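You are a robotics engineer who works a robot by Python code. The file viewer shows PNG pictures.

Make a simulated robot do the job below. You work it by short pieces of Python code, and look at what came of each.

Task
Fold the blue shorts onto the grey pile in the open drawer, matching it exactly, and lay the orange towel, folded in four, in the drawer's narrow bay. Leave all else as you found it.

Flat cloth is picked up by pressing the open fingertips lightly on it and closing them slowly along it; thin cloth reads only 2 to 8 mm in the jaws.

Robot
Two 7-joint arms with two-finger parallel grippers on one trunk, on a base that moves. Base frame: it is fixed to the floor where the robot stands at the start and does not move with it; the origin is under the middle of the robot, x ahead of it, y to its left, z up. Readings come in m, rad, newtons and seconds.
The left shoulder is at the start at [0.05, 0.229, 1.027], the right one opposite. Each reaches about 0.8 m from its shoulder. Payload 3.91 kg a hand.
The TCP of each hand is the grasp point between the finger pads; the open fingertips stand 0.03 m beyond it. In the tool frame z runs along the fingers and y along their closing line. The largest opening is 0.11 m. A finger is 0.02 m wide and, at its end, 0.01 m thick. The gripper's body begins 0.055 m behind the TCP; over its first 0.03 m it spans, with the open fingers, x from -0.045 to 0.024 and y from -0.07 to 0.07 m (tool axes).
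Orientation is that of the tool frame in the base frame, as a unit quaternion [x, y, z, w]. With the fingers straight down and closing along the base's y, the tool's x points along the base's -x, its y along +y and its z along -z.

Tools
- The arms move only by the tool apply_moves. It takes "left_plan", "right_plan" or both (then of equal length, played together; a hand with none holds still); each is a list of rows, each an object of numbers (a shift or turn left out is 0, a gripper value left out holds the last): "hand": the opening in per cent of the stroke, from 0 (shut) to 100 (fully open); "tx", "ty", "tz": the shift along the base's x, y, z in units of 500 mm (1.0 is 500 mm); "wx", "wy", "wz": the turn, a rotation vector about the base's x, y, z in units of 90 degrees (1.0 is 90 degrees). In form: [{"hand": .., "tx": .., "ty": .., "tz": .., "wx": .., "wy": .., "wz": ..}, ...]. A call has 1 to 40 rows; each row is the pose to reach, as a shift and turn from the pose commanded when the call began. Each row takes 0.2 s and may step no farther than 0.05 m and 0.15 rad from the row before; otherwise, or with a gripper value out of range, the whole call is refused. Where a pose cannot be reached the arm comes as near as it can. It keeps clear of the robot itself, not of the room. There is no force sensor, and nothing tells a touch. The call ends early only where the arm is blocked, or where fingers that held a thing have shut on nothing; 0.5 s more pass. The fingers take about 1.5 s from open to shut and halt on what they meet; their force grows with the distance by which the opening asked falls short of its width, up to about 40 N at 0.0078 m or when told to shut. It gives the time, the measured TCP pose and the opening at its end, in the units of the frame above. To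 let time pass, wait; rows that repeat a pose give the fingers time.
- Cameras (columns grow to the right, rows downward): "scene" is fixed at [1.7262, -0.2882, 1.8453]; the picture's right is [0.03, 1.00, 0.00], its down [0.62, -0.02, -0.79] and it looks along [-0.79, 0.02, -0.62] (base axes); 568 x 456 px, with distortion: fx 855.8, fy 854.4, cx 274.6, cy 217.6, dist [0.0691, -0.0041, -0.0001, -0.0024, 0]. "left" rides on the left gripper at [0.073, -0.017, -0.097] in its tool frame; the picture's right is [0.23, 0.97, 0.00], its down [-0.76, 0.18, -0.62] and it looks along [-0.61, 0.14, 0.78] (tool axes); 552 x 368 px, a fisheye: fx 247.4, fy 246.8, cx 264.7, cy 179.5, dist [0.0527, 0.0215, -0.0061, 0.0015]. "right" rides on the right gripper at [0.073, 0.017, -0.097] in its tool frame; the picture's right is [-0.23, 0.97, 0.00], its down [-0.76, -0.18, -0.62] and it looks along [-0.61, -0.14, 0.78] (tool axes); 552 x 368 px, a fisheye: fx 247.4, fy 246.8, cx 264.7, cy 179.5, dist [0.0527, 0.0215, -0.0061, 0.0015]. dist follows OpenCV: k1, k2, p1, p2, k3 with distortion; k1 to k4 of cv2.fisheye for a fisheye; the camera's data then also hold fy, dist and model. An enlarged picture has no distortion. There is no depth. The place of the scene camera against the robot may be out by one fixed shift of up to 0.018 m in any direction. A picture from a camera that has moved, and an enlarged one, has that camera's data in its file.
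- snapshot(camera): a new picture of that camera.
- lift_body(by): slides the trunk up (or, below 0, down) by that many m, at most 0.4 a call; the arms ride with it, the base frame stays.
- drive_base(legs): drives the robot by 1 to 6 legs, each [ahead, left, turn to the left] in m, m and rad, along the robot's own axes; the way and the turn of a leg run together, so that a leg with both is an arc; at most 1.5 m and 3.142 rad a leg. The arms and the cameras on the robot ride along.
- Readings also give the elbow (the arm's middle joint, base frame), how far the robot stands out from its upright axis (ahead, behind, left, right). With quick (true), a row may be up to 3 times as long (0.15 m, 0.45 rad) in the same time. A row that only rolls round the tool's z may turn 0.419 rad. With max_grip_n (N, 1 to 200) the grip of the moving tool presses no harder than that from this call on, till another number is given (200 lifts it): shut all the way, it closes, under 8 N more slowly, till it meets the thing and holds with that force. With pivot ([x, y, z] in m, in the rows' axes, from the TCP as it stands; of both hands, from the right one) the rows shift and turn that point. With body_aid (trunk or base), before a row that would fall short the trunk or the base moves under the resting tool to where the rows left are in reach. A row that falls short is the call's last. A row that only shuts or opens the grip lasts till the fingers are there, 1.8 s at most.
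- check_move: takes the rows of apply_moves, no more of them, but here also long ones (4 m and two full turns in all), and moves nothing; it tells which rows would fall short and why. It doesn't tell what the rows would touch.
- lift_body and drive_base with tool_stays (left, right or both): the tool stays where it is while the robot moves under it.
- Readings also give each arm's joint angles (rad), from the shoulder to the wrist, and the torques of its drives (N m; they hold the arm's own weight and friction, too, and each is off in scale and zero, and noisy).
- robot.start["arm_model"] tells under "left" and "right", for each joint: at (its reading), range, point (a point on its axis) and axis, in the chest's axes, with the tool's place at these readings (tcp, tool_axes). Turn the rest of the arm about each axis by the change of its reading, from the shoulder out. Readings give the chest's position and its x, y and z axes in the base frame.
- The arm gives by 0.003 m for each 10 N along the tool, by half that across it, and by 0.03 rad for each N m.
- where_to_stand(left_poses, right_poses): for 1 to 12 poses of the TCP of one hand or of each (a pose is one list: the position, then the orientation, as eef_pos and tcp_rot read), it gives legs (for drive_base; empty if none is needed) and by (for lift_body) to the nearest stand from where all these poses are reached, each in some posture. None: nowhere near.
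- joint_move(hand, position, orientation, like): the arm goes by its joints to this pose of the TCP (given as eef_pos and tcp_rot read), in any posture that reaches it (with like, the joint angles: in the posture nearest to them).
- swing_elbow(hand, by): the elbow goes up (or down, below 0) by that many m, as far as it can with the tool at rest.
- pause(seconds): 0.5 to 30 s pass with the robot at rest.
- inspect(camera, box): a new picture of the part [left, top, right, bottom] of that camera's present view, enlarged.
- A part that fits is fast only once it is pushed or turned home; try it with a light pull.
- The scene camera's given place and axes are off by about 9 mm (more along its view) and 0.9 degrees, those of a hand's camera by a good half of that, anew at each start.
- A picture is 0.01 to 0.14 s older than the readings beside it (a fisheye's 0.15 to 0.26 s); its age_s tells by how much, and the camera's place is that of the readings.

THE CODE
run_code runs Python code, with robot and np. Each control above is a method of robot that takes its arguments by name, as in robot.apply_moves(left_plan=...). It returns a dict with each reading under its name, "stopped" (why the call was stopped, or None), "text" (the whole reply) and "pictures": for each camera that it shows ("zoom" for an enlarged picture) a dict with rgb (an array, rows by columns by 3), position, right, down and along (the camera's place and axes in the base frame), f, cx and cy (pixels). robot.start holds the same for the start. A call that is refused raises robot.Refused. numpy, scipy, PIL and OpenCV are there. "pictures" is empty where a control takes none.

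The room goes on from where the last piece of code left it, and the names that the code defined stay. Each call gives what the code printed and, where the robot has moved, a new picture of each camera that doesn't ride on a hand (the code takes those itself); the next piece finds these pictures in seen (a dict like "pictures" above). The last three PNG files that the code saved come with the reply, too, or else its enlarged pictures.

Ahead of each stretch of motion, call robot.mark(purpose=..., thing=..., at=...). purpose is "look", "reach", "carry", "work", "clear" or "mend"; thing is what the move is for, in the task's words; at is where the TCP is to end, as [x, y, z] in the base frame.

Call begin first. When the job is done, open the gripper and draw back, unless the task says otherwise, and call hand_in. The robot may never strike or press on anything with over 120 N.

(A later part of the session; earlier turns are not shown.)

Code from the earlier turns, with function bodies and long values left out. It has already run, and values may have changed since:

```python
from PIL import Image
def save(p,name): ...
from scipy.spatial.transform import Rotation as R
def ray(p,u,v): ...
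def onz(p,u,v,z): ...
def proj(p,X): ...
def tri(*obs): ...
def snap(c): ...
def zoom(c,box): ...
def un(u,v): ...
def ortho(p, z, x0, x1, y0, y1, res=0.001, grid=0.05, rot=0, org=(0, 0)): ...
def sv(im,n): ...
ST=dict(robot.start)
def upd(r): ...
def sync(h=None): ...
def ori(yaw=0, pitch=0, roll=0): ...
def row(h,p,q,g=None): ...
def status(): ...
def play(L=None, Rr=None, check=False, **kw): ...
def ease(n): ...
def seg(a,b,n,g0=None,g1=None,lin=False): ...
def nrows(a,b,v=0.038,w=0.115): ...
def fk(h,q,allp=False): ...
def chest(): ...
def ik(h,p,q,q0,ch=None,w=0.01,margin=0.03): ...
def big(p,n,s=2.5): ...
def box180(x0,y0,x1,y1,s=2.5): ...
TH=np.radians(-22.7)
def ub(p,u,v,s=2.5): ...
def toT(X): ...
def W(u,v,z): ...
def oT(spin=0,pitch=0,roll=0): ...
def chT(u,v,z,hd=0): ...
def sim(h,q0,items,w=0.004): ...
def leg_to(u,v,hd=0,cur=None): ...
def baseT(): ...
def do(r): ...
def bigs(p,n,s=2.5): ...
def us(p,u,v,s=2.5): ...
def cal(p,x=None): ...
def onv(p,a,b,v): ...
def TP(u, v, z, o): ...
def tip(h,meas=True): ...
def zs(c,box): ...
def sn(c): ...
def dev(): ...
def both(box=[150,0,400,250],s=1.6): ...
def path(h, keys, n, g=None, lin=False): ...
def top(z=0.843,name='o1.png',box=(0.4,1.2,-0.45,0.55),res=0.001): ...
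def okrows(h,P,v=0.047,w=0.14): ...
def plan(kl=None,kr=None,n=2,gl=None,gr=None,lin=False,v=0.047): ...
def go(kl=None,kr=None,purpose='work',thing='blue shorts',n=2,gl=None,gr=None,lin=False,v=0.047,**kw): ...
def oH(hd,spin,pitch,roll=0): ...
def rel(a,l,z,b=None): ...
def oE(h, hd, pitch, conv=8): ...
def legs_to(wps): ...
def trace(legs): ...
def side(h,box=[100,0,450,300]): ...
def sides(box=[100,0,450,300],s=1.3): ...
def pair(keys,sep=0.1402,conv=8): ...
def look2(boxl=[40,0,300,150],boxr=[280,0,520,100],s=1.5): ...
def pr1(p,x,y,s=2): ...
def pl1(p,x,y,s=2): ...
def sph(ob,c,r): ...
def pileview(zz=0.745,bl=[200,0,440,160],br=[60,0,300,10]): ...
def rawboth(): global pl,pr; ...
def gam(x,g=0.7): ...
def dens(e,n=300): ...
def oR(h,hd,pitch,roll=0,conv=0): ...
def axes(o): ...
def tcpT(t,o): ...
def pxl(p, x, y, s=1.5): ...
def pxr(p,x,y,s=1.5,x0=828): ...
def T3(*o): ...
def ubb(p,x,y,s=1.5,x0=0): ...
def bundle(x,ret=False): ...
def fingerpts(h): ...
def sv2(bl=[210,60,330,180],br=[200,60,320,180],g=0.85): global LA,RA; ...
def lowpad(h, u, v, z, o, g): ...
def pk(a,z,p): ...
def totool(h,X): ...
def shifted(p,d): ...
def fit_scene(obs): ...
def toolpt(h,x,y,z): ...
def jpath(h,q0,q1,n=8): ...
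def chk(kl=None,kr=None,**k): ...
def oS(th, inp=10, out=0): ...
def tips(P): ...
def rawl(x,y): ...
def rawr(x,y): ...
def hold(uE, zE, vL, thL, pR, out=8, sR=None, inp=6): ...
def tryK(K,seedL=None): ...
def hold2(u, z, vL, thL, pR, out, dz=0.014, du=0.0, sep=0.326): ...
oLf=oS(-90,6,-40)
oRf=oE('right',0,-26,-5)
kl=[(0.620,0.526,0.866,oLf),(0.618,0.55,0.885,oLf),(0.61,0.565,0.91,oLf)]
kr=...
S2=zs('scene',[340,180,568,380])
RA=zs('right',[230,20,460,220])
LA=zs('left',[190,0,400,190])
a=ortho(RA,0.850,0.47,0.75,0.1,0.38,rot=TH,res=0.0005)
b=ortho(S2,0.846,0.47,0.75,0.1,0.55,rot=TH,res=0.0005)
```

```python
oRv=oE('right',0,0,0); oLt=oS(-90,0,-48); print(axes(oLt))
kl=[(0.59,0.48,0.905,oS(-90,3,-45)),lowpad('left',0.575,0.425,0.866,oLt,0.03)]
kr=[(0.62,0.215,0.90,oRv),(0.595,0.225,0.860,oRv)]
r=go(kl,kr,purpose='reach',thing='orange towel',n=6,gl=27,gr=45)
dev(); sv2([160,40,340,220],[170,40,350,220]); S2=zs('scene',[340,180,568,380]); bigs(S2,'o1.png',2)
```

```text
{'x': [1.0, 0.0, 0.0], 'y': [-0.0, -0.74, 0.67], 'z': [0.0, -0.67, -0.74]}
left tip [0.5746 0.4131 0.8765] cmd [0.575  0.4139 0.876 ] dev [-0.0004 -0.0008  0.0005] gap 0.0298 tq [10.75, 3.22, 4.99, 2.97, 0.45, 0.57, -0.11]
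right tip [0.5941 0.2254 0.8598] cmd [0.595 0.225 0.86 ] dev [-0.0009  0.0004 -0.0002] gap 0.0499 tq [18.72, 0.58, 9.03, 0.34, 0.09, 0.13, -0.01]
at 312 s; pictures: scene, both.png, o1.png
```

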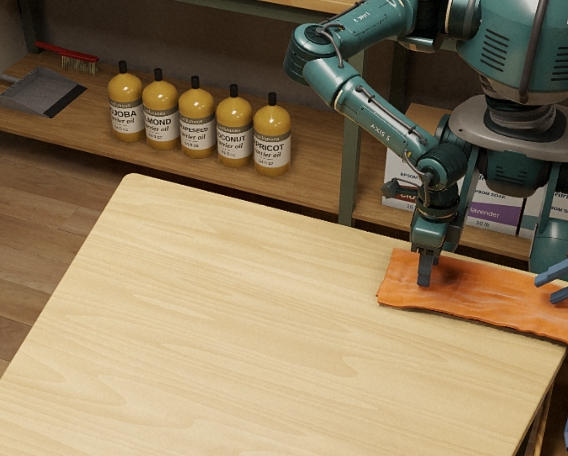

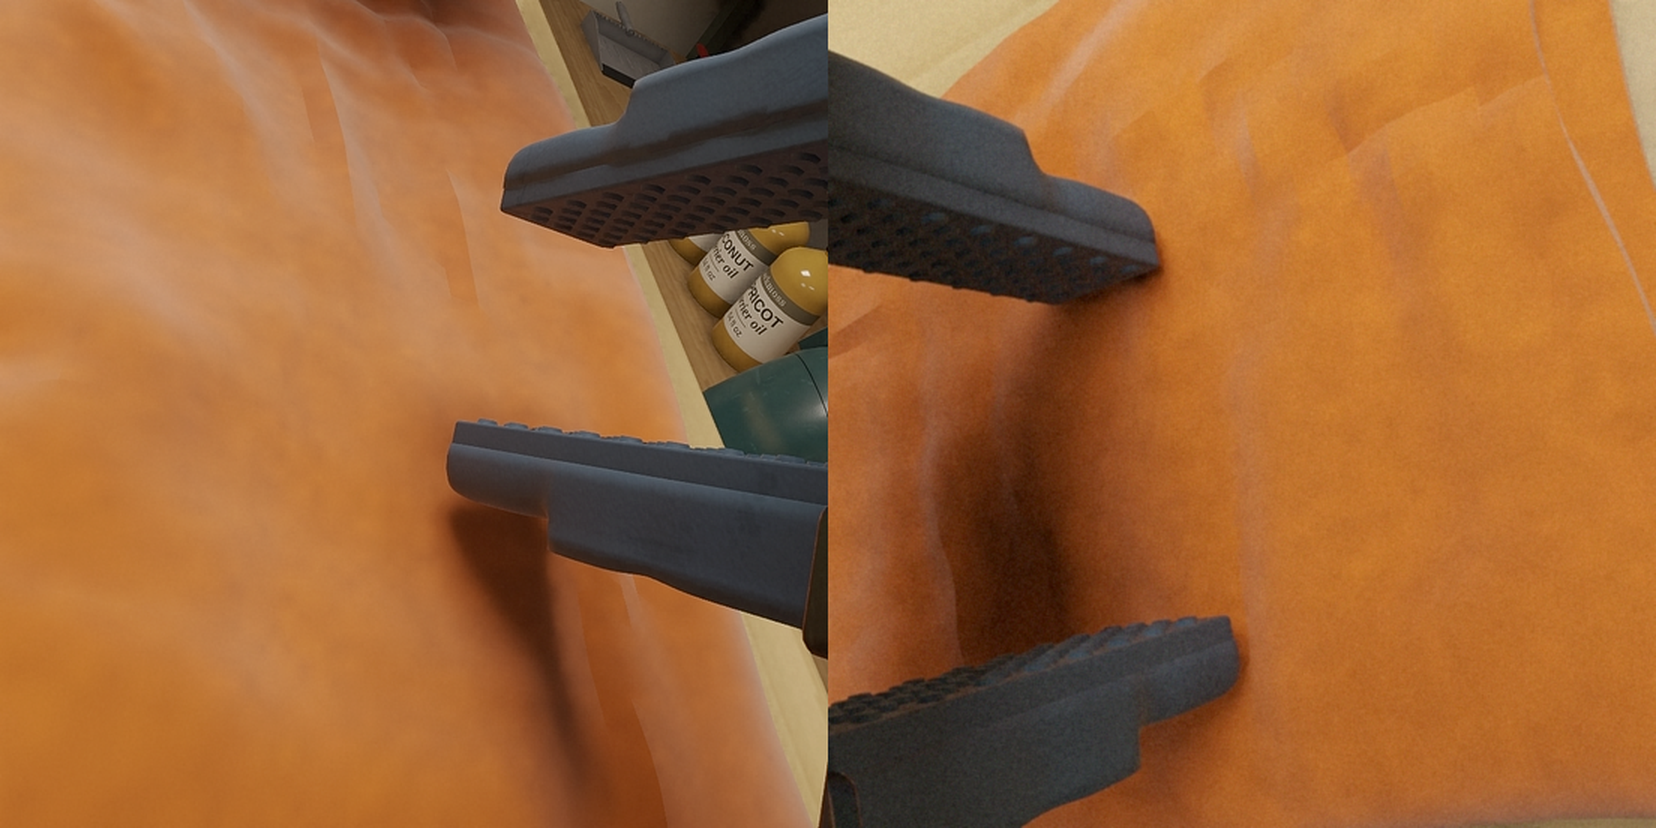

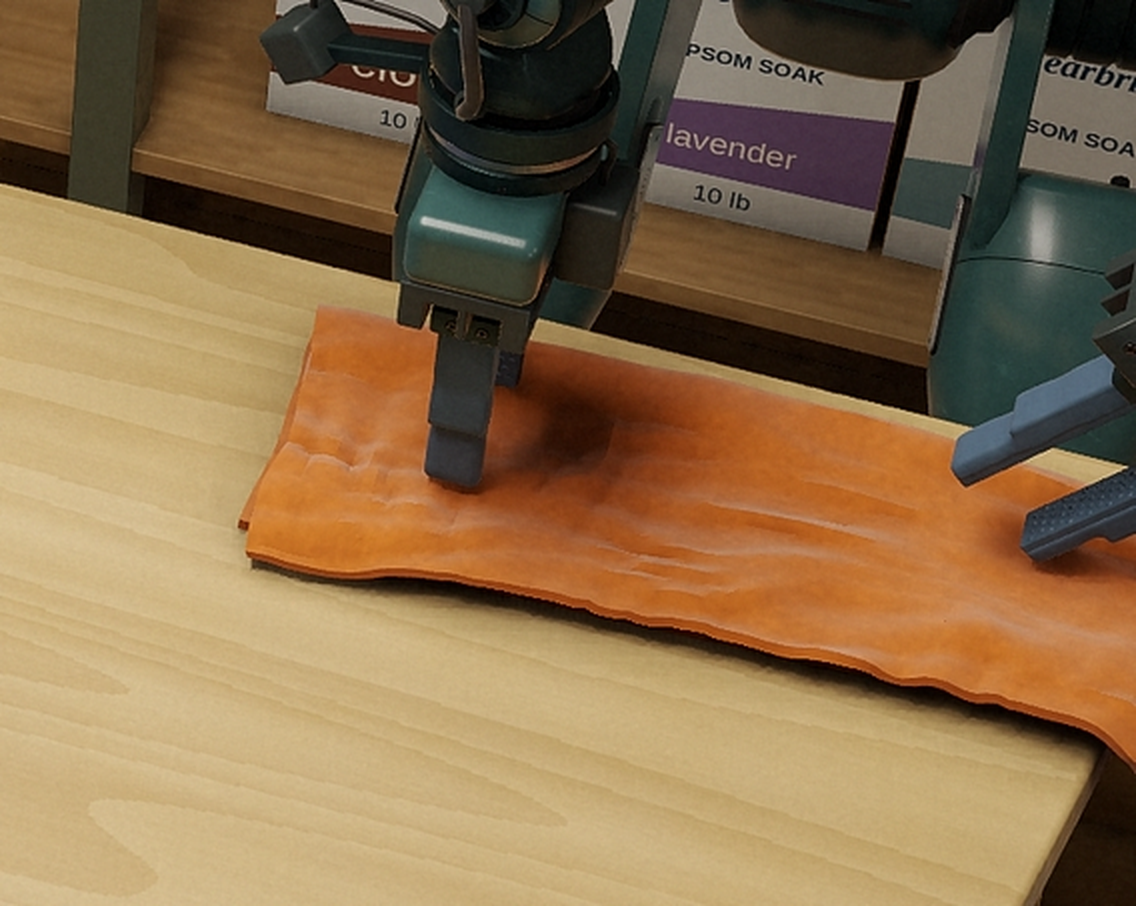

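```python
tl=tip('left',False); tr=tip('right',False)
r=go([(tl[0],tl[1],tl[2]-0.005,oLt),(tl[0]-0.006,tl[1]-0.001,tl[2]-0.005,oLt),(tl[0]-0.012,tl[1]-0.002,tl[2]-0.005,oLt)],[(tr[0],tr[1],tr[2]-0.003,oRv),(tr[0]-0.005,tr[1]-0.002,tr[2]-0.003,oRv),(tr[0]-0.010,tr[1]-0.004,tr[2]-0.003,oRv)],purpose='work',thing='orange towel',n=6,lin=True)
dev(); sv2([130,0,370,200],[150,0,400,220]); S2=zs('scene',[340,180,568,380]); bigs(S2,'o1.png',2)
```

```text
left tip [0.5623 0.412  0.8711] cmd [0.563  0.4119 0.871 ] dev [-0.0007  0.0001  0.0001] gap 0.0298 tq [10.55, 3.16, 4.88, 2.79, 0.53, 0.4, -0.08]
right tip [0.5847 0.2216 0.8569] cmd [0.585 0.221 0.857] dev [-0.0003  0.0006 -0.0001] gap 0.0499 tq [18.02, 0.47, 9.2, 0.03, 0.1, -0.09, 0.02]
at 313 s; pictures: scene, both.png, o1.png
```

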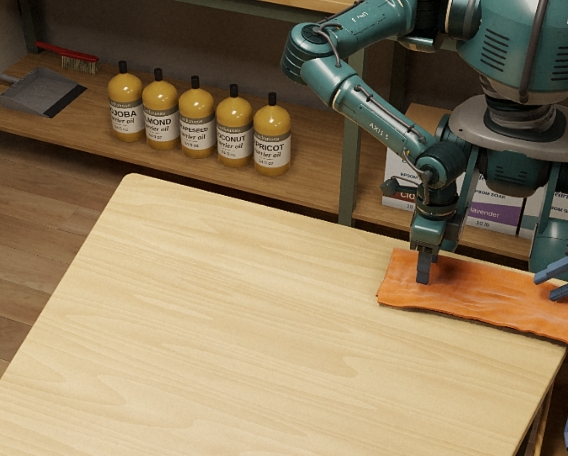

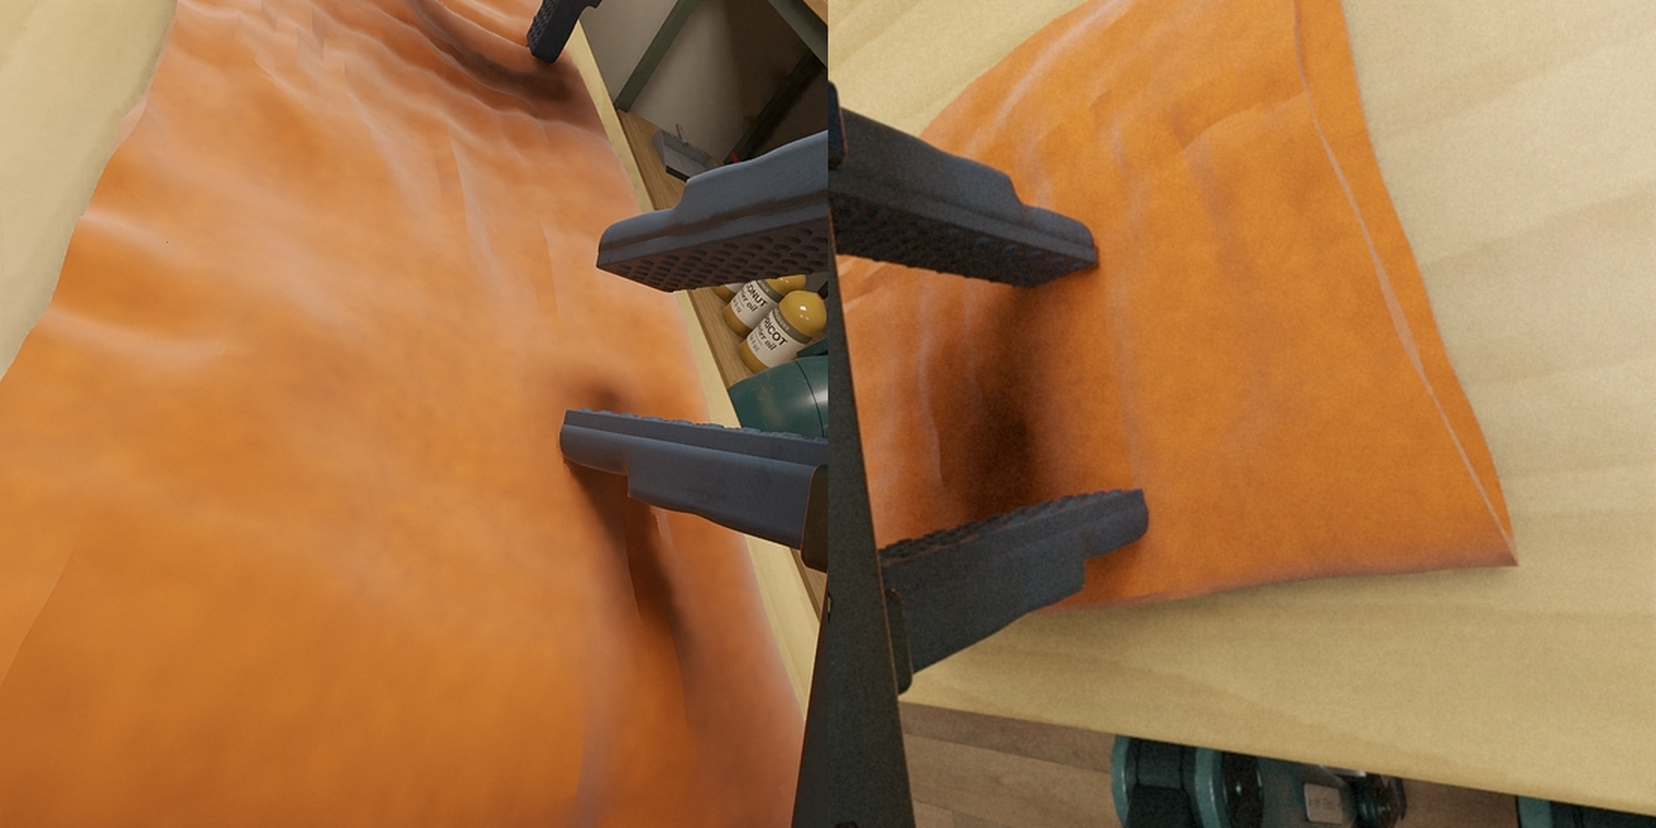

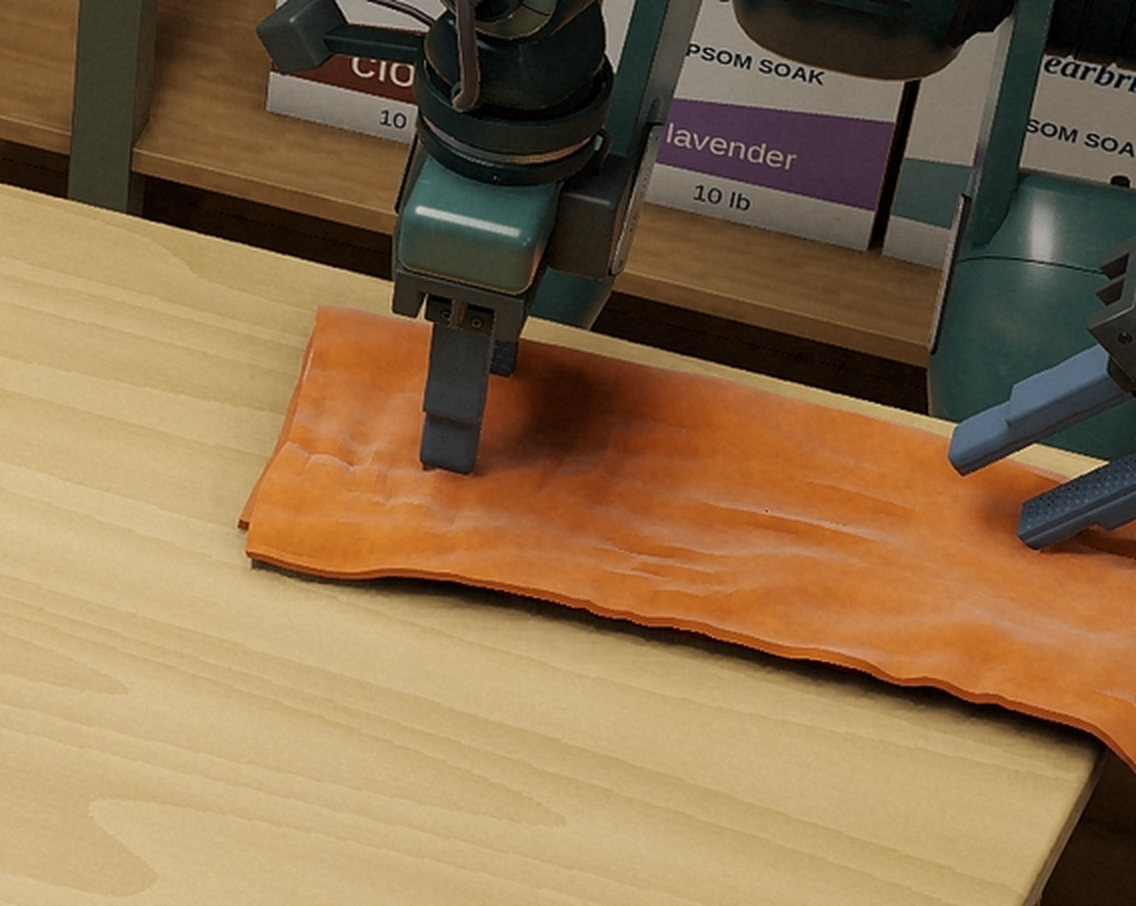

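```python
tl=tip('left',False); tr=tip('right',False)
r=go([(tl[0],tl[1],tl[2]-0.0035,oLt),(tl[0]-0.004,tl[1],tl[2]-0.0035,oLt),(tl[0]-0.008,tl[1],tl[2]-0.0035,oLt)],[(tr[0],tr[1],tr[2]-0.003,oRv),(tr[0]-0.004,tr[1]-0.001,tr[2]-0.003,oRv),(tr[0]-0.008,tr[1]-0.003,tr[2]-0.003,oRv)],purpose='work',thing='orange towel',n=6,lin=True)
dev(); sv2([130,0,370,200],[150,0,400,220]); S2=zs('scene',[340,180,568,380]); bigs(S2,'o1.png',2)
```

```text
left tip [0.5551 0.4118 0.8682] cmd [0.555  0.4119 0.8675] dev [ 0.0001 -0.0001  0.0007] gap 0.0298 tq [9.49, 3.62, 5.15, 3.28, 0.55, 0.38, -0.02]
right tip [0.5767 0.2188 0.8537] cmd [0.577 0.218 0.854] dev [-0.0003  0.0008 -0.0003] gap 0.0499 tq [18.18, 0.83, 9.0, 0.13, -0.08, 0.02, 0.02]
at 315 s; pictures: scene, both.png, o1.png
```

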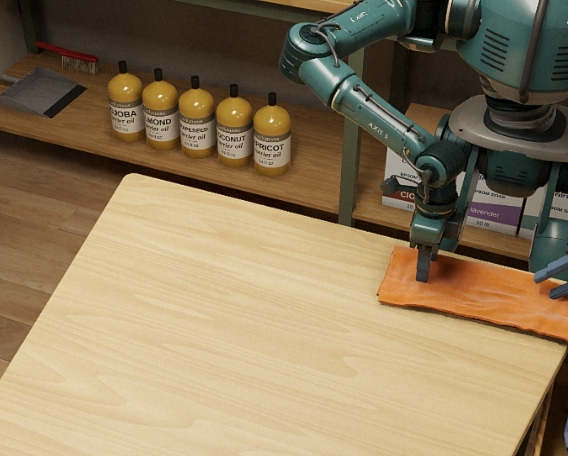

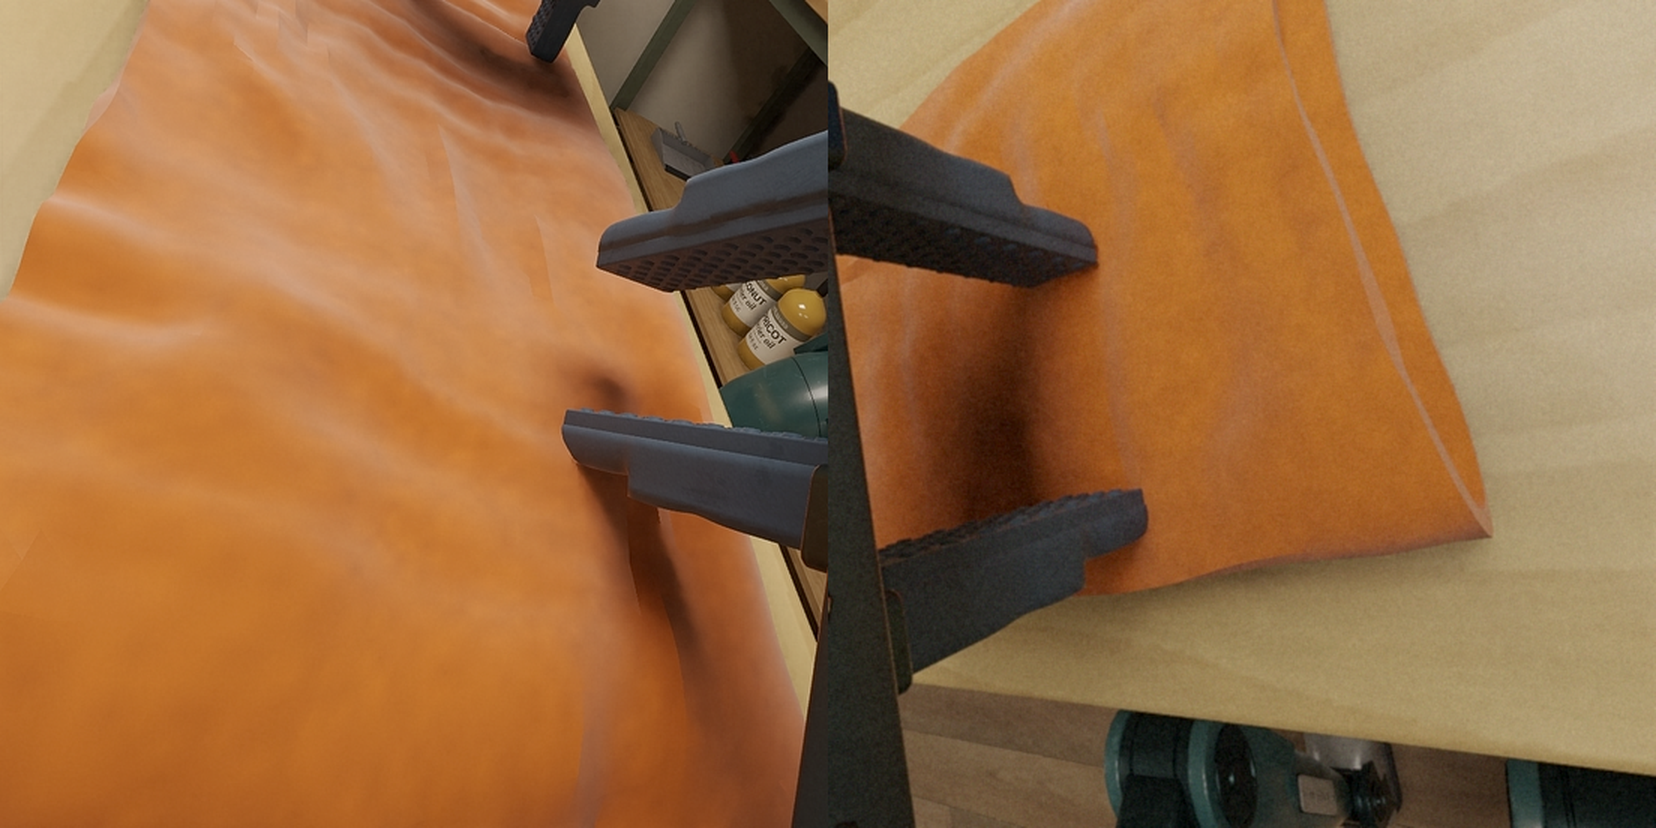

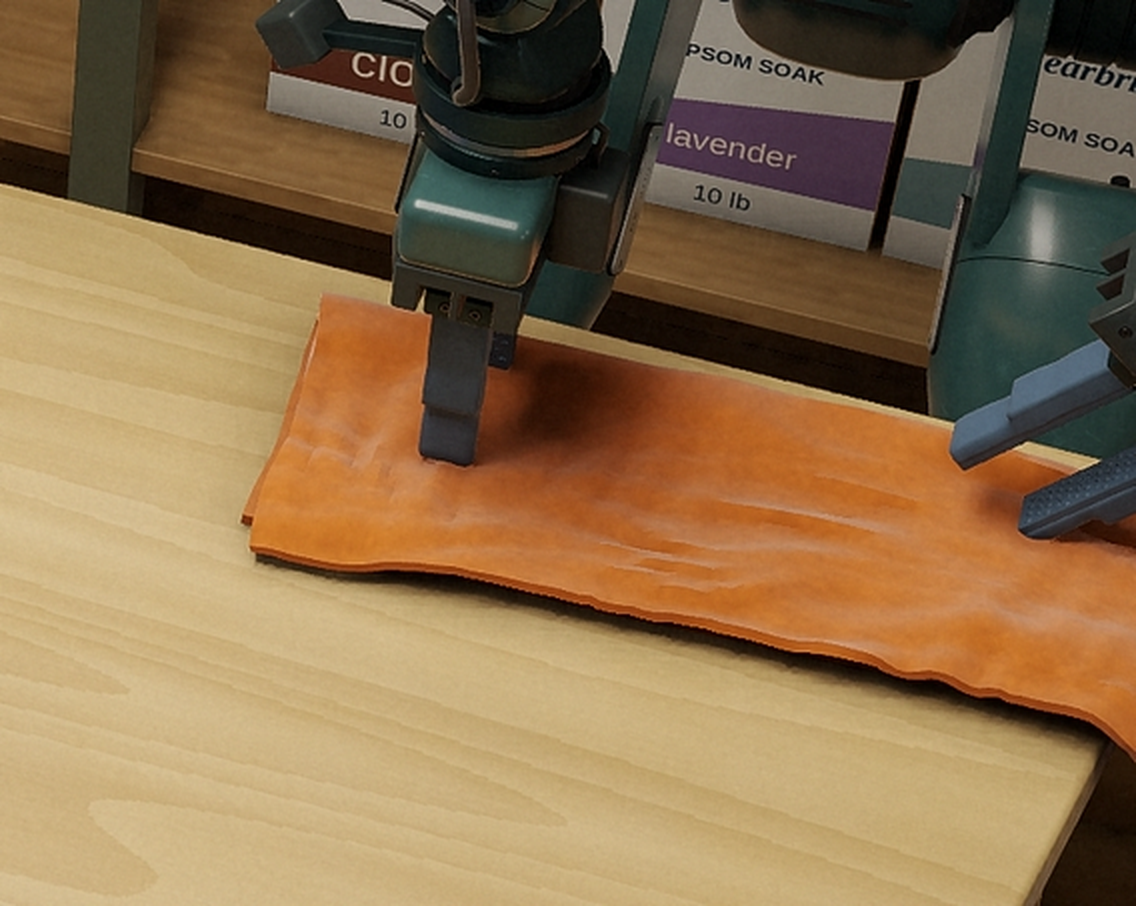

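```python
def oF(pitch,hd=-90): return oR('left',hd,pitch,0)*R.from_euler('z',180,degrees=True)
print(axes(oF(70)))
qL=ST['left_joint angles']; ch=chest()
seq=[((0.575,0.50,0.92),oS(-100,0,-42)),((0.58,0.56,0.93),oR('left',-90,55,-60)),((0.58,0.57,0.92),oR('left',-90,60,-120)),((0.585,0.55,0.875),oF(68)),((0.585,0.48,0.85),oF(70)),((0.60,0.45,1.05),oF(45)),((0.62,0.45,1.24),oF(35))]
q=sim('left',qL,[(ch,tcpT(t,o),o) for t,o in seq])
for b in [(0.28,0.74,-50),(0.30,0.76,-60)]:
    ch2=chT(b[0],b[1],1.158,b[2]); print(b)
    sim('left',q,[(ch2,tcpT(t,o),o) for t,o in [((0.9,0.60,1.24),oF(35)),((0.99,0.68,1.2),oF(30)),((0.99,0.68,1.06),oF(20)),((0.99,0.51,0.89),oF(15)),((0.99,0.60,0.82),oF(30)),((0.99,0.657,0.735),oF(38)),((0.99,0.70,0.76),oF(35))]])
```

```text
{'x': [-1.0, -0.0, 0.0], 'y': [-0.0, 0.34, -0.94], 'z': [0.0, -0.94, -0.34]}
left (0.578, 0.522, 0.94) [ 0.604  0.789 -0.418  1.611  1.767 -1.642 -2.558] 0.0 0.0 elb [0.32 0.74 0.98]
left (0.58, 0.585, 0.947) [ 0.507  0.952 -0.349  1.546  1.957 -1.539 -1.824] 0.0 0.0 elb [0.29 0.78 1.01]
left (0.58, 0.596, 0.935) [ 0.518  1.007 -0.456  1.466  2.111 -1.481 -0.911] 0.0 0.0 elb [0.28 0.79 1.02]
left (0.585, 0.578, 0.886) [ 0.525  0.95  -0.615  1.324  2.256 -1.407 -0.065] 0.0 0.0 elb [0.29 0.78 1.  ]
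left (0.585, 0.508, 0.86) [ 0.496  0.839 -0.664  1.391  2.2   -1.265 -0.034] 0.0 0.0 elb [0.3  0.75 0.98]
left (0.6, 0.471, 1.071) [ 1.092  0.859 -0.746  1.712  1.894 -1.505  0.787] 0.0 0.0 elb [0.37 0.76 1.07]
left (0.62, 0.467, 1.265) [ 1.692  0.582 -0.815  1.271  1.905 -1.933  0.949] 0.0 0.0 elb [0.44 0.69 1.2 ]
(0.28, 0.74, -50)
left (0.9, 0.617, 1.265) [ 1.697  1.046 -0.793  1.333  1.659 -1.876  1.259] 0.0 0.0 elb [0.79 0.89 1.19]
left (0.99, 0.695, 1.226) [ 1.738  1.091 -0.862  0.982  1.534 -1.95   0.849] 0.0 0.0 elb [0.79 0.9  1.2 ]
left (0.99, 0.69, 1.088) [ 1.416  1.228 -0.965  1.223  1.593 -1.72   0.873] 0.0 0.0 elb [0.78 0.94 1.15]
left (0.99, 0.518, 0.919) [ 1.292  0.717 -1.121  0.787  1.403 -1.402  0.879] 0.0 0.0 elb [0.79 0.79 1.1 ]
left (0.99, 0.615, 0.846) [ 0.895  1.066 -0.984  1.095  1.708 -1.044  0.69 ] 0.0 0.0 elb [0.78 0.91 1.06]
left (0.99, 0.675, 0.759) [ 0.577  1.045 -0.807  0.926  1.996 -0.896  0.257] 0.0 0.0 elb [0.75 0.94 1.02]
left (0.99, 0.717, 0.785) [ 0.52   1.19  -0.805  1.05   2.024 -0.914  0.303] 0.0 0.0 elb [0.75 0.97 1.05]
(0.3, 0.76, -60)
left (0.9, 0.617, 1.265) [ 1.668  1.289 -0.744  1.513  1.721 -1.897  1.379] 0.0 0.0 elb [0.83 0.89 1.18]
left (0.99, 0.695, 1.226) [ 1.655  1.375 -0.783  1.219  1.617 -1.976  0.982] 0.0 0.0 elb [0.82 0.92 1.18]
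left (0.99, 0.69, 1.088) [ 1.39   1.559 -1.036  1.439  1.73  -1.639  0.962] 0.0 0.0 elb [0.8  0.97 1.16]
left (0.99, 0.518, 0.919) [ 1.228  1.055 -1.194  1.113  1.515 -1.335  1.059] 0.0 0.0 elb [0.83 0.82 1.11]
left (0.99, 0.615, 0.846) [ 0.891  1.396 -1.246  1.333  1.945 -0.806  0.749] 0.0 0.0 elb [0.82 0.93 1.12]
left (0.99, 0.675, 0.759) [ 0.466  1.37  -1.116  1.171  2.539 -0.607  0.101] 0.0 0.0 elb [0.8  0.94 1.09]
left (0.99, 0.717, 0.785) [ 0.429  1.513 -1.138  1.27   2.59  -0.62   0.091] 0.0 0.0 elb [0.8  0.97 1.13]
at 315 s; pictures: none, as the robot has not moved
```

```python
tl=tip('left',False); tr=tip('right',False)
Rz=lambda a:R.from_euler('z',a,degrees=True)
r=go([(tl[0]+0.002,tl[1]-0.002,tl[2]-0.0005,oLt),(tl[0]+0.028,tl[1]-0.026,tl[2]-0.0005,oLt)],[(tr[0],tr[1]-0.002,tr[2]-0.0015,oRv),(tr[0]+0.002,tr[1]-0.025,tr[2]-0.0015,Rz(-7)*oRv)],purpose='work',thing='orange towel',n=7)
dev()
tl=tip('left',False); tr=tip('right',False)
kl=[(0.585,0.43,0.91,oR('left',-90,44,-10)),(0.60,0.53,0.945,oR('left',-92,54,-65)),(0.615,0.57,0.93,oR('left',-94,62,-125)),(0.62,0.555,0.885,oF(68,-95))]
kr=[(tr[0],tr[1],0.90,Rz(-7)*oRv),(0.585,0.19,0.95,oT(60,5)),(0.58,0.17,0.98,oT(40,10)),(0.57,0.15,0.99,oT(25,12))]
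r=go(kl,kr,purpose='reach',thing='orange towel',n=14,gl=[27,40,40],gr=45)
status(); S2=zs('scene',[340,180,568,380]); bigs(S2,'o1.png',2)
LA=zs('left',[120,20,380,230]); Image.fromarray(np.rot90(gam(LA['rgb'],0.8),-1)).resize((1104,1104),Image.LANCZOS).save('o2.png')
```

```text
left tip [0.5824 0.3865 0.8673] cmd [0.583  0.3859 0.867 ] dev [-0.0006  0.0006  0.0003] gap 0.0298 tq [11.04, 2.03, 5.49, 3.33, 0.41, 0.55, -0.12]
right tip [0.578  0.1934 0.8529] cmd [0.579  0.193  0.8525] dev [-0.001   0.0004  0.0004] gap 0.0499 tq [17.88, 0.34, 8.4, 0.17, -0.05, -0.03, 0.01]
left [0.7989 0.2976 0.8961] cmd [0.7991 0.2974 0.8962] rot err 0.004 gap 0.0418 q [0.693, 0.778, -0.562, 1.061, 2.105, -1.641, -0.082] elbow [0.597, 0.5519, 0.9929]
right [ 0.5778 -0.0787  1.019 ] cmd [ 0.578  -0.0792  1.0193] rot err 0.003 gap 0.0499 q [1.911, 0.749, -1.812, 2.023, 1.595, -1.391, 0.822] elbow [0.3268, -0.273, 1.234]
base [0.2376, 0.2242, -0.392] chest [0.2348, 0.2277, 1.1579] out [0.54, 0.3, 0.52, 0.49] t 324.6
at 325 s; pictures: scene, o1.png, o2.png
```

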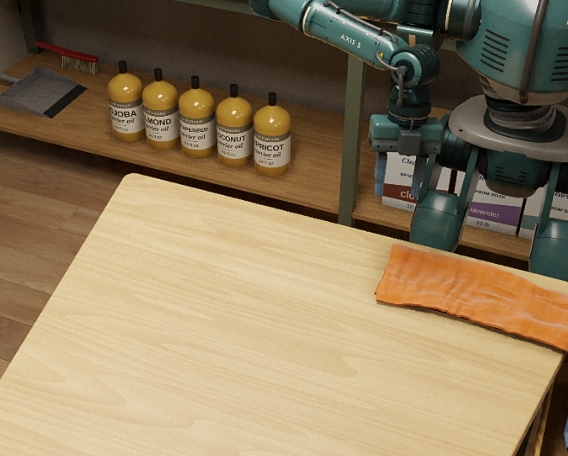

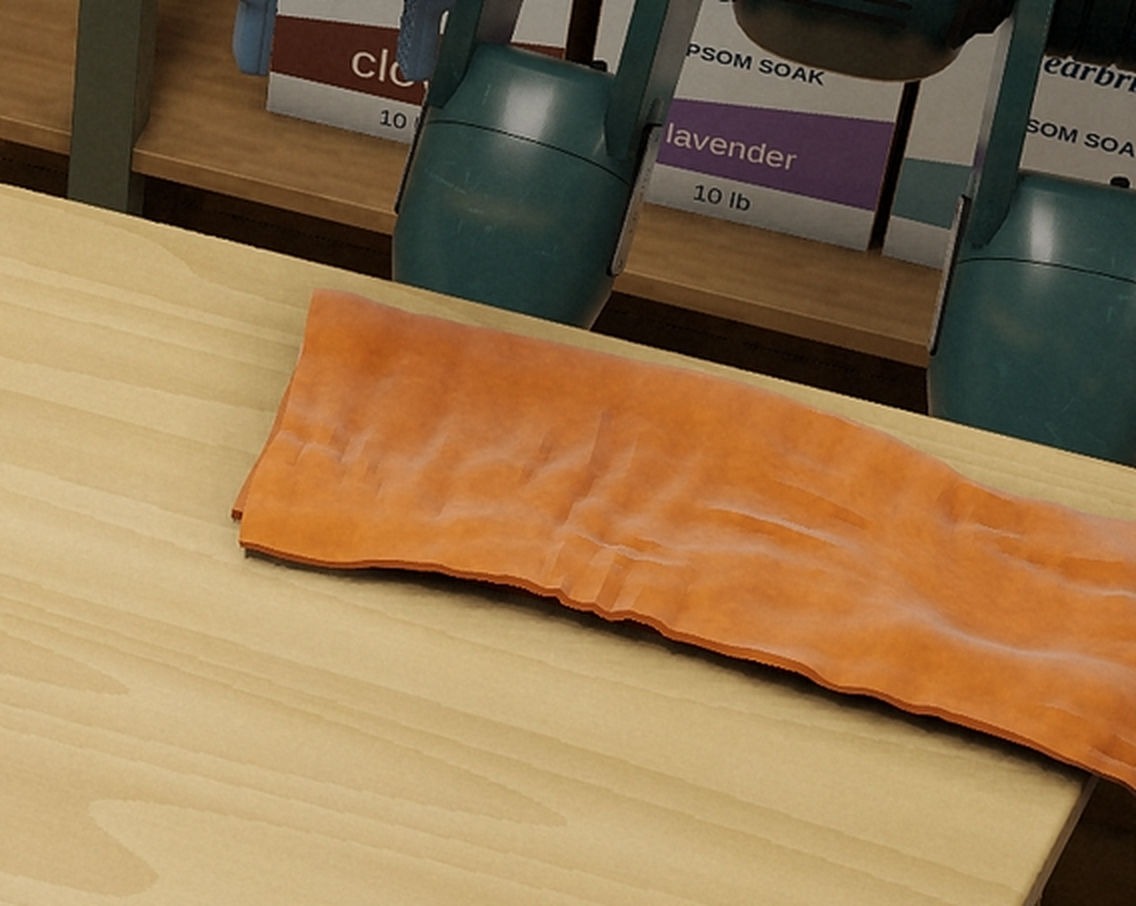

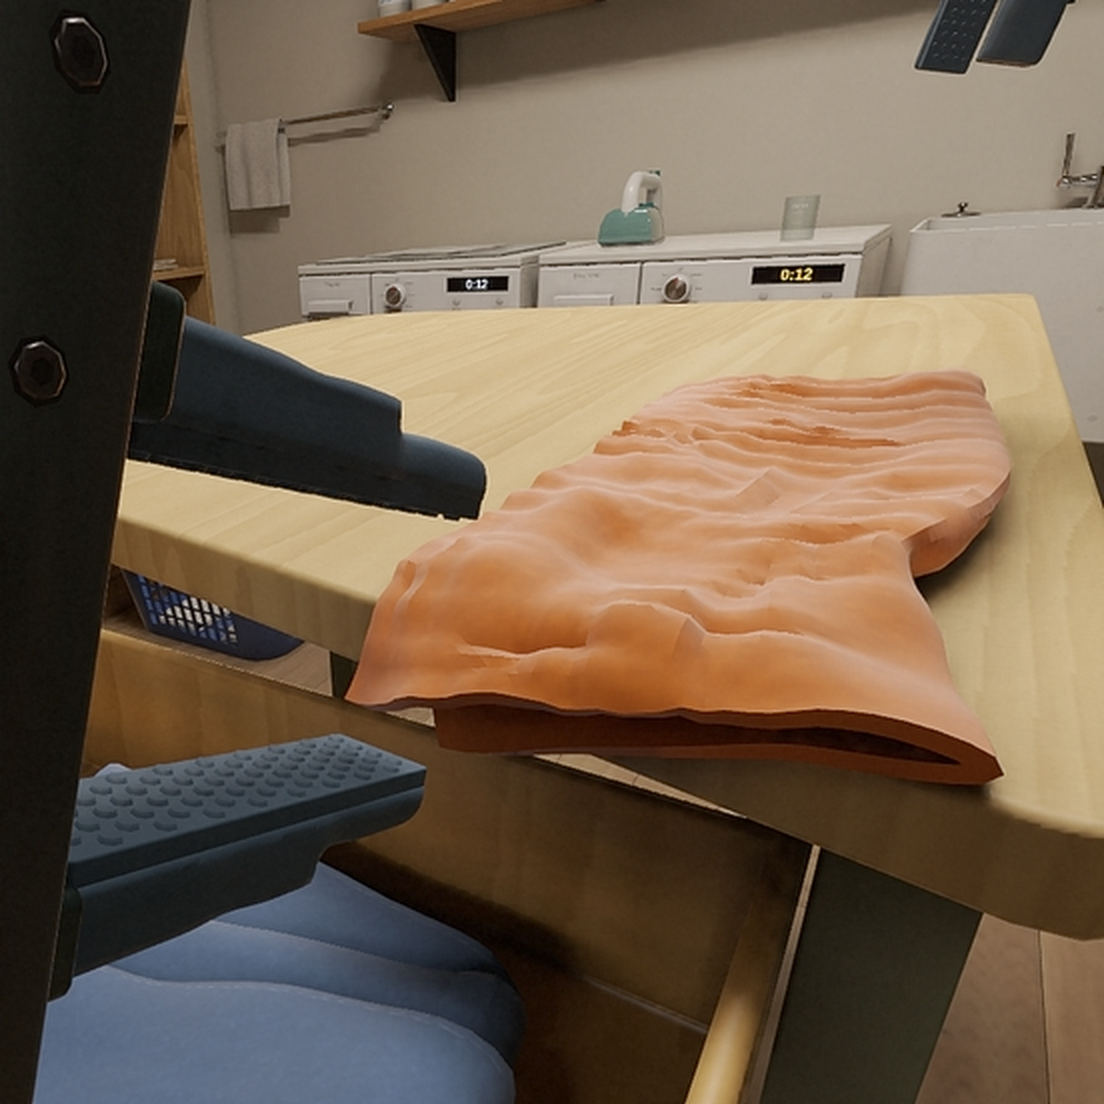

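```python
pr=sn('right'); big(pr,'o1.png',2.5)
def pxl2(p,x,y,s=2): # rot90 -1 picture
    N=p['rgb'].shape[0]; x=(x+0.5)/s-0.5; y=(y+0.5)/s-0.5; return (p,y,N-1-x)
print(toT(LA['position']))
for nm,px,zs_ in [('fold',(1000,772),(0.845,0.85)),('topfar',(345,700),(0.835,0.845)),('lowfar',(440,748),(0.825,0.835)),('topmid',(660,712),(0.845,0.852)),('lowmid',(660,755),(0.835,0.84)),('edge1',(1050,815),(0.843,)),('edge2',(370,600),(0.843,)),('edge3',(150,535),(0.843,)),('lpad',(425,768),(0.866,))]:
    print(nm,[toT(onz(*pxl2(LA,*px),z)).round(3).tolist() for z in zs_])
print([toT(x).round(3).tolist() for x in fingerpts('left')])
```

```text
[0.559  0.6675 0.9482]
fold [[0.533, 0.482, 0.845], [0.534, 0.491, 0.85]]
topfar [[0.669, 0.506, 0.835], [0.659, 0.52, 0.845]]
lowfar [[0.644, 0.5, 0.825], [0.637, 0.514, 0.835]]
topmid [[0.594, 0.49, 0.845], [0.592, 0.502, 0.852]]
lowmid [[0.592, 0.492, 0.835], [0.591, 0.5, 0.84]]
edge1 [[0.526, 0.49, 0.843]]
edge2 [[0.688, 0.462, 0.843]]
edge3 [[0.8, 0.445, 0.843]]
lpad [[0.615, 0.563, 0.866]]
[[0.627, 0.547, 0.904], [0.611, 0.548, 0.904], [0.628, 0.562, 0.866], [0.613, 0.564, 0.865]]
at 325 s; pictures: o1.png
```

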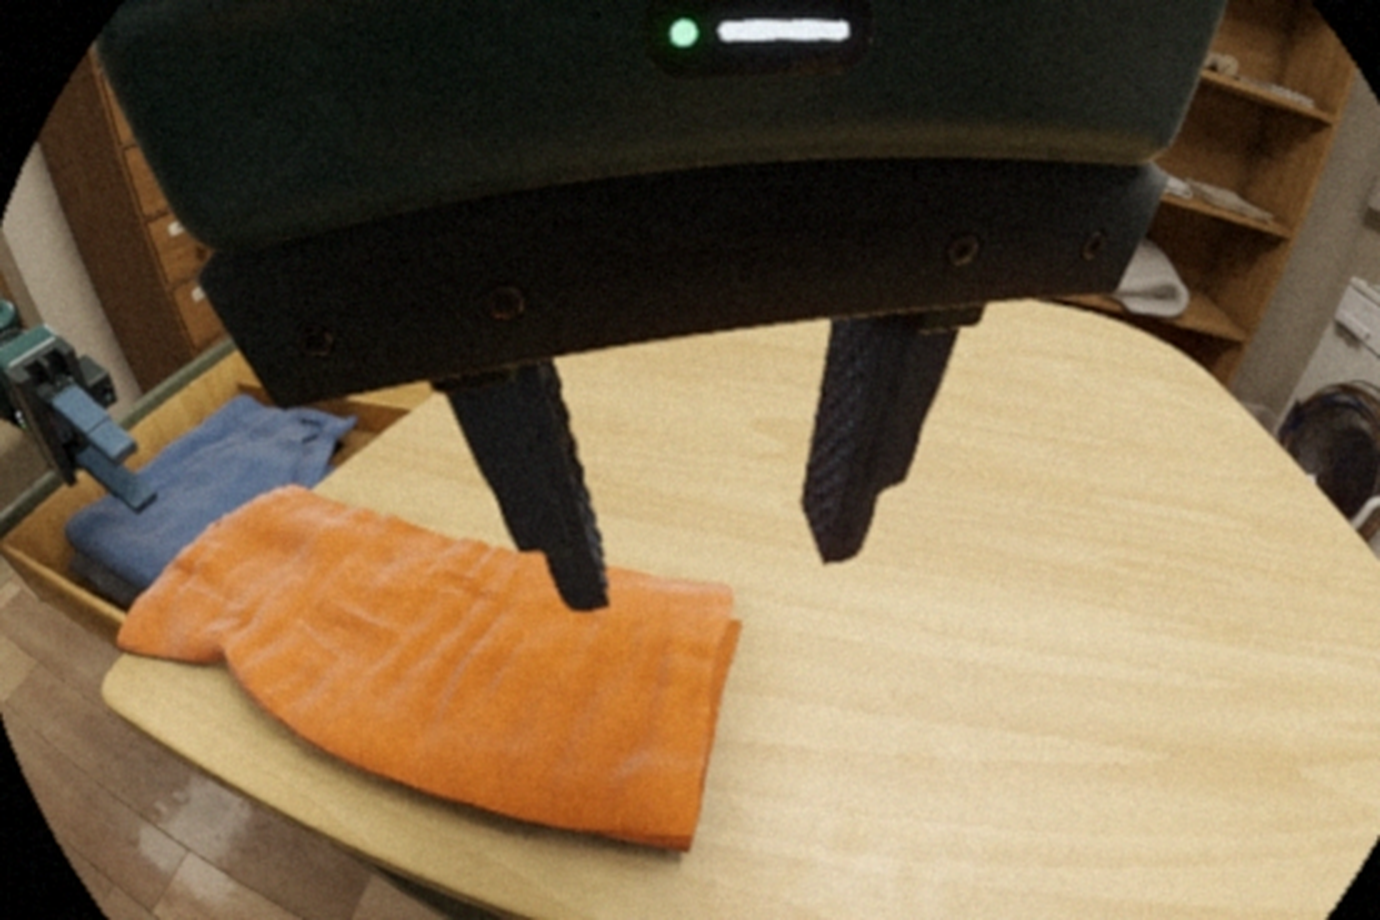

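```python
LA0=LA
o=oF(70,-92)
r=go(kl=[(0.662,0.532,0.846,o)],purpose='reach',thing='orange towel',n=5,gl=34)
dev()
LA=zs('left',[170,40,370,220]); Image.fromarray(np.rot90(gam(LA['rgb'],0.8),-1)).resize((1104,1104),Image.LANCZOS).save('o2.png')
RB=zs('right',[430,90,540,200]); big(RB,'o1.png',2)
```

```text
left tip [0.6615 0.5329 0.8456] cmd [0.662 0.532 0.846] dev [-0.0005  0.0009 -0.0004] gap 0.0378 tq [13.96, 4.26, 3.72, 2.77, 0.83, -0.23, -0.05]
right tip [0.5694 0.151  0.99  ] cmd [0.57 0.15 0.99] dev [-0.0006  0.001   0.    ] gap 0.0499 tq [14.68, -0.66, 8.79, -1.46, -0.28, 0.13, -0.01]
at 326 s; pictures: scene, o2.png, o1.png
```

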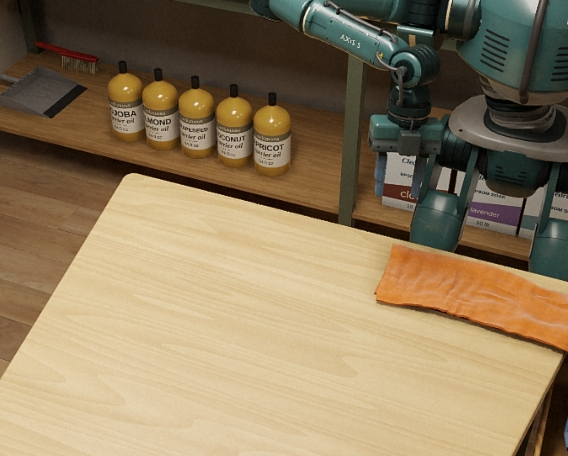

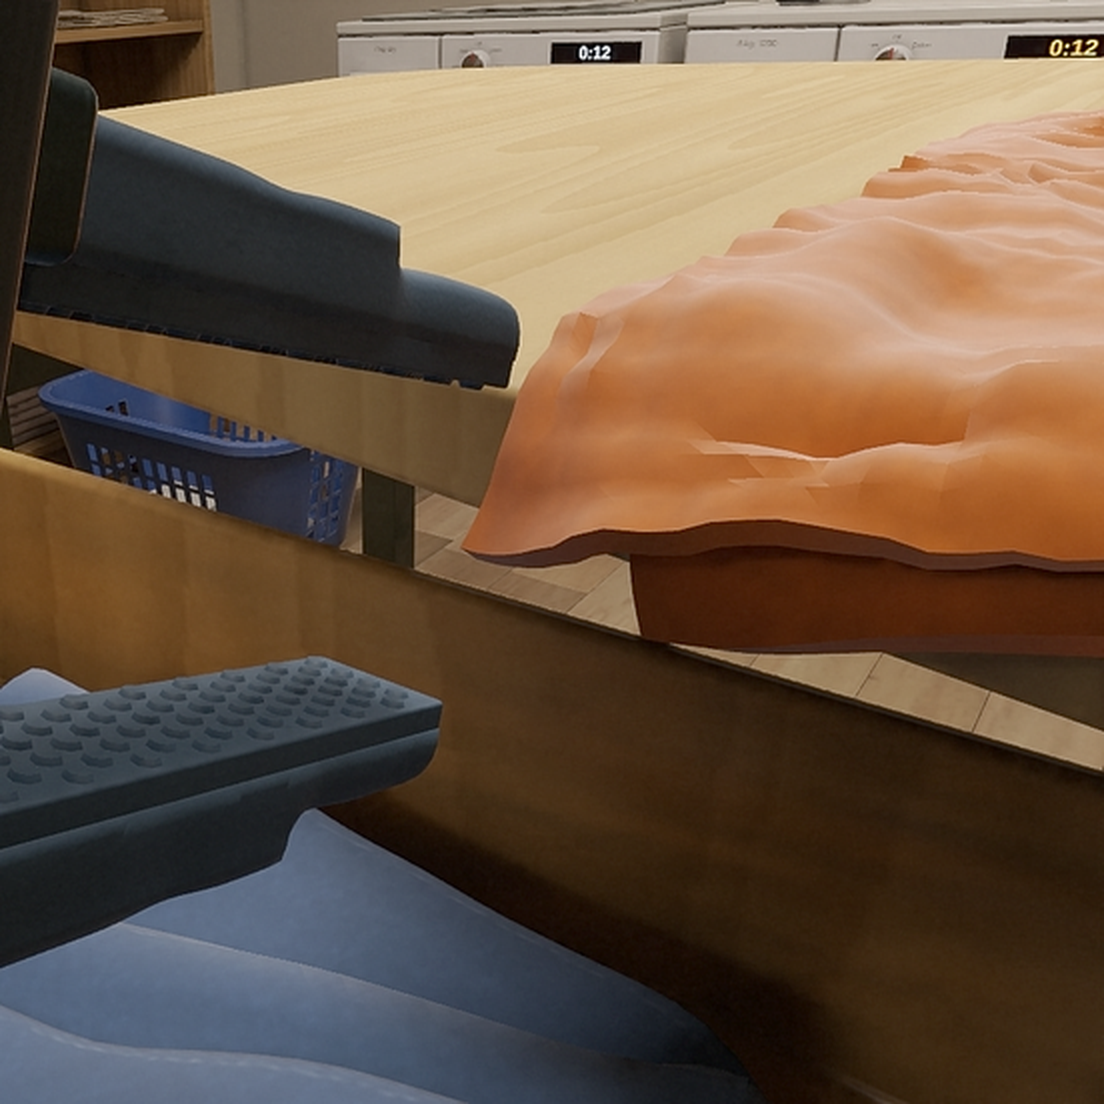

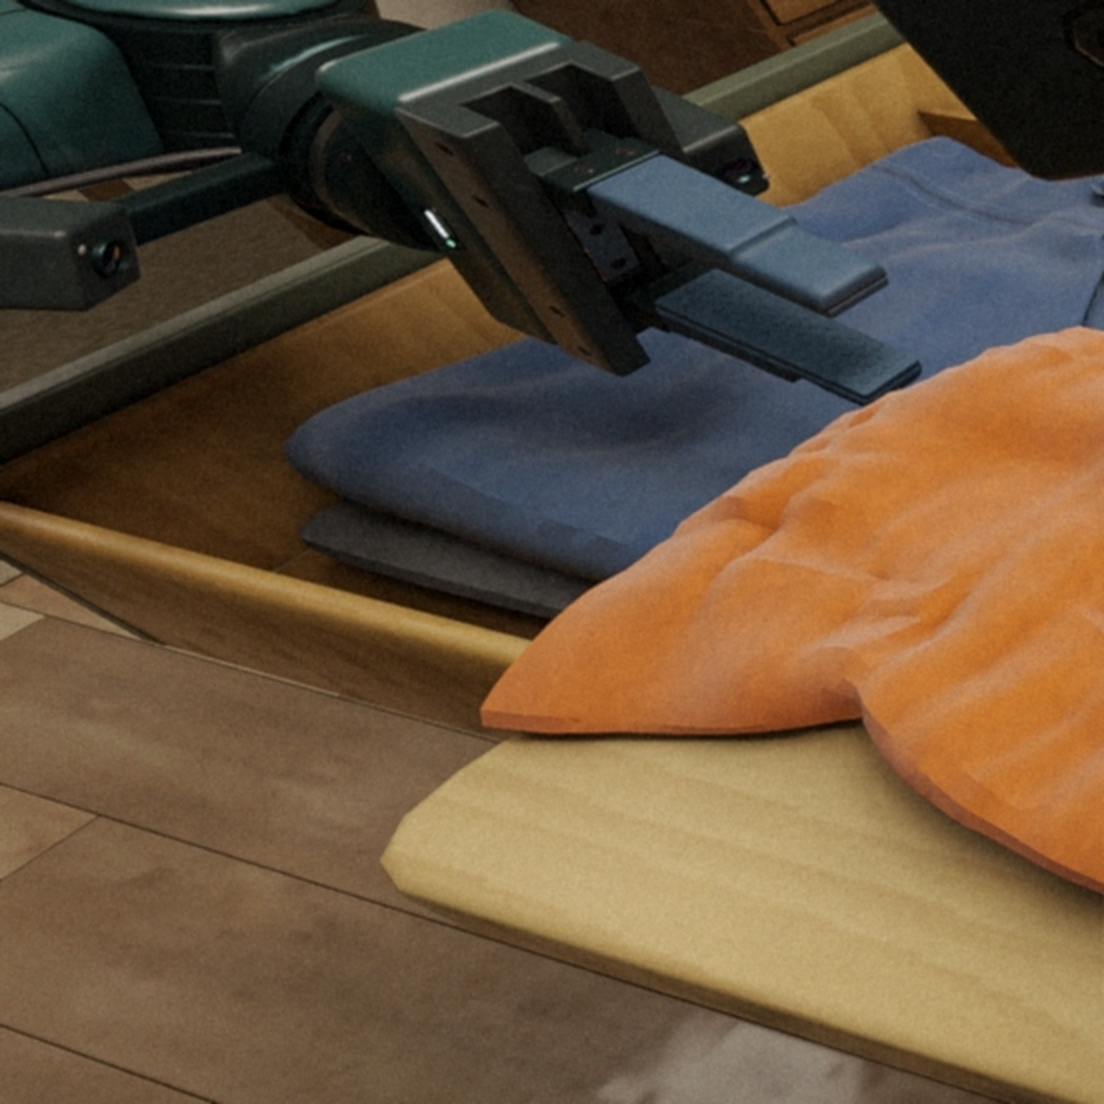

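```python
for nm,a,b in [('topfar',(345,700),(465,548)),('lowfar',(440,746),(642,637)),('wrinkle',(520,655),(820,458)),('hump',(403,563),(572,315))]:
    print(nm,T3(pxl2(LA0,*a),pxl2(LA,*b)))
print('fold',T3(pxl2(LA0,1000,772),ub(RB,482,715,2)))
print([toT(x).round(3).tolist() for x in fingerpts('left')])
print([toT(onz(*pxl2(LA,*p),0.843)).round(3).tolist() for p in [(505,392),(20,318)]])
```

```text
topfar (array([0.6818, 0.4868, 0.8217]), [0.0, 0.0])
lowfar (array([0.6528, 0.4821, 0.8121]), [0.0001, 0.0001])
wrinkle (array([0.632 , 0.4783, 0.8449]), [0.0, 0.0])
hump (array([0.6815, 0.4517, 0.853 ]), [0.0001, 0.0001])
fold (array([0.5367, 0.489 , 0.8492]), [0.0024, 0.0024])
[[0.669, 0.526, 0.863], [0.653, 0.527, 0.863], [0.67, 0.539, 0.828], [0.654, 0.54, 0.828]]
[[0.685, 0.468, 0.843], [0.802, 0.476, 0.843]]
at 326 s; pictures: none, as the robot has not moved
```

```python
o=oF(70,-92)
k1=lowpad('left',0.674,0.510,0.812,o,0.05); k2=lowpad('left',0.674,0.477,0.811,o,0.05)
r=go(kl=[k1,k2],purpose='reach',thing='orange towel',n=6,gl=[34,45,45])
dev()
LA=zs('left',[170,40,370,220]); Image.fromarray(np.rot90(gam(LA['rgb'],0.8),-1)).resize((1104,1104),Image.LANCZOS).save('o2.png')
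```

```text
left tip [0.6733 0.4691 0.8344] cmd [0.6737 0.4685 0.8345] dev [-0.0004  0.0006 -0.0001] gap 0.0493 tq [14.83, 2.59, 3.55, 2.54, 0.99, -0.1, -0.12]
right tip [0.5693 0.1509 0.99  ] cmd [0.57 0.15 0.99] dev [-0.0007  0.0009  0.    ] gap 0.0499 tq [15.14, -0.79, 8.7, -1.23, -0.26, 0.12, -0.01]
at 328 s; pictures: scene, o2.png
```

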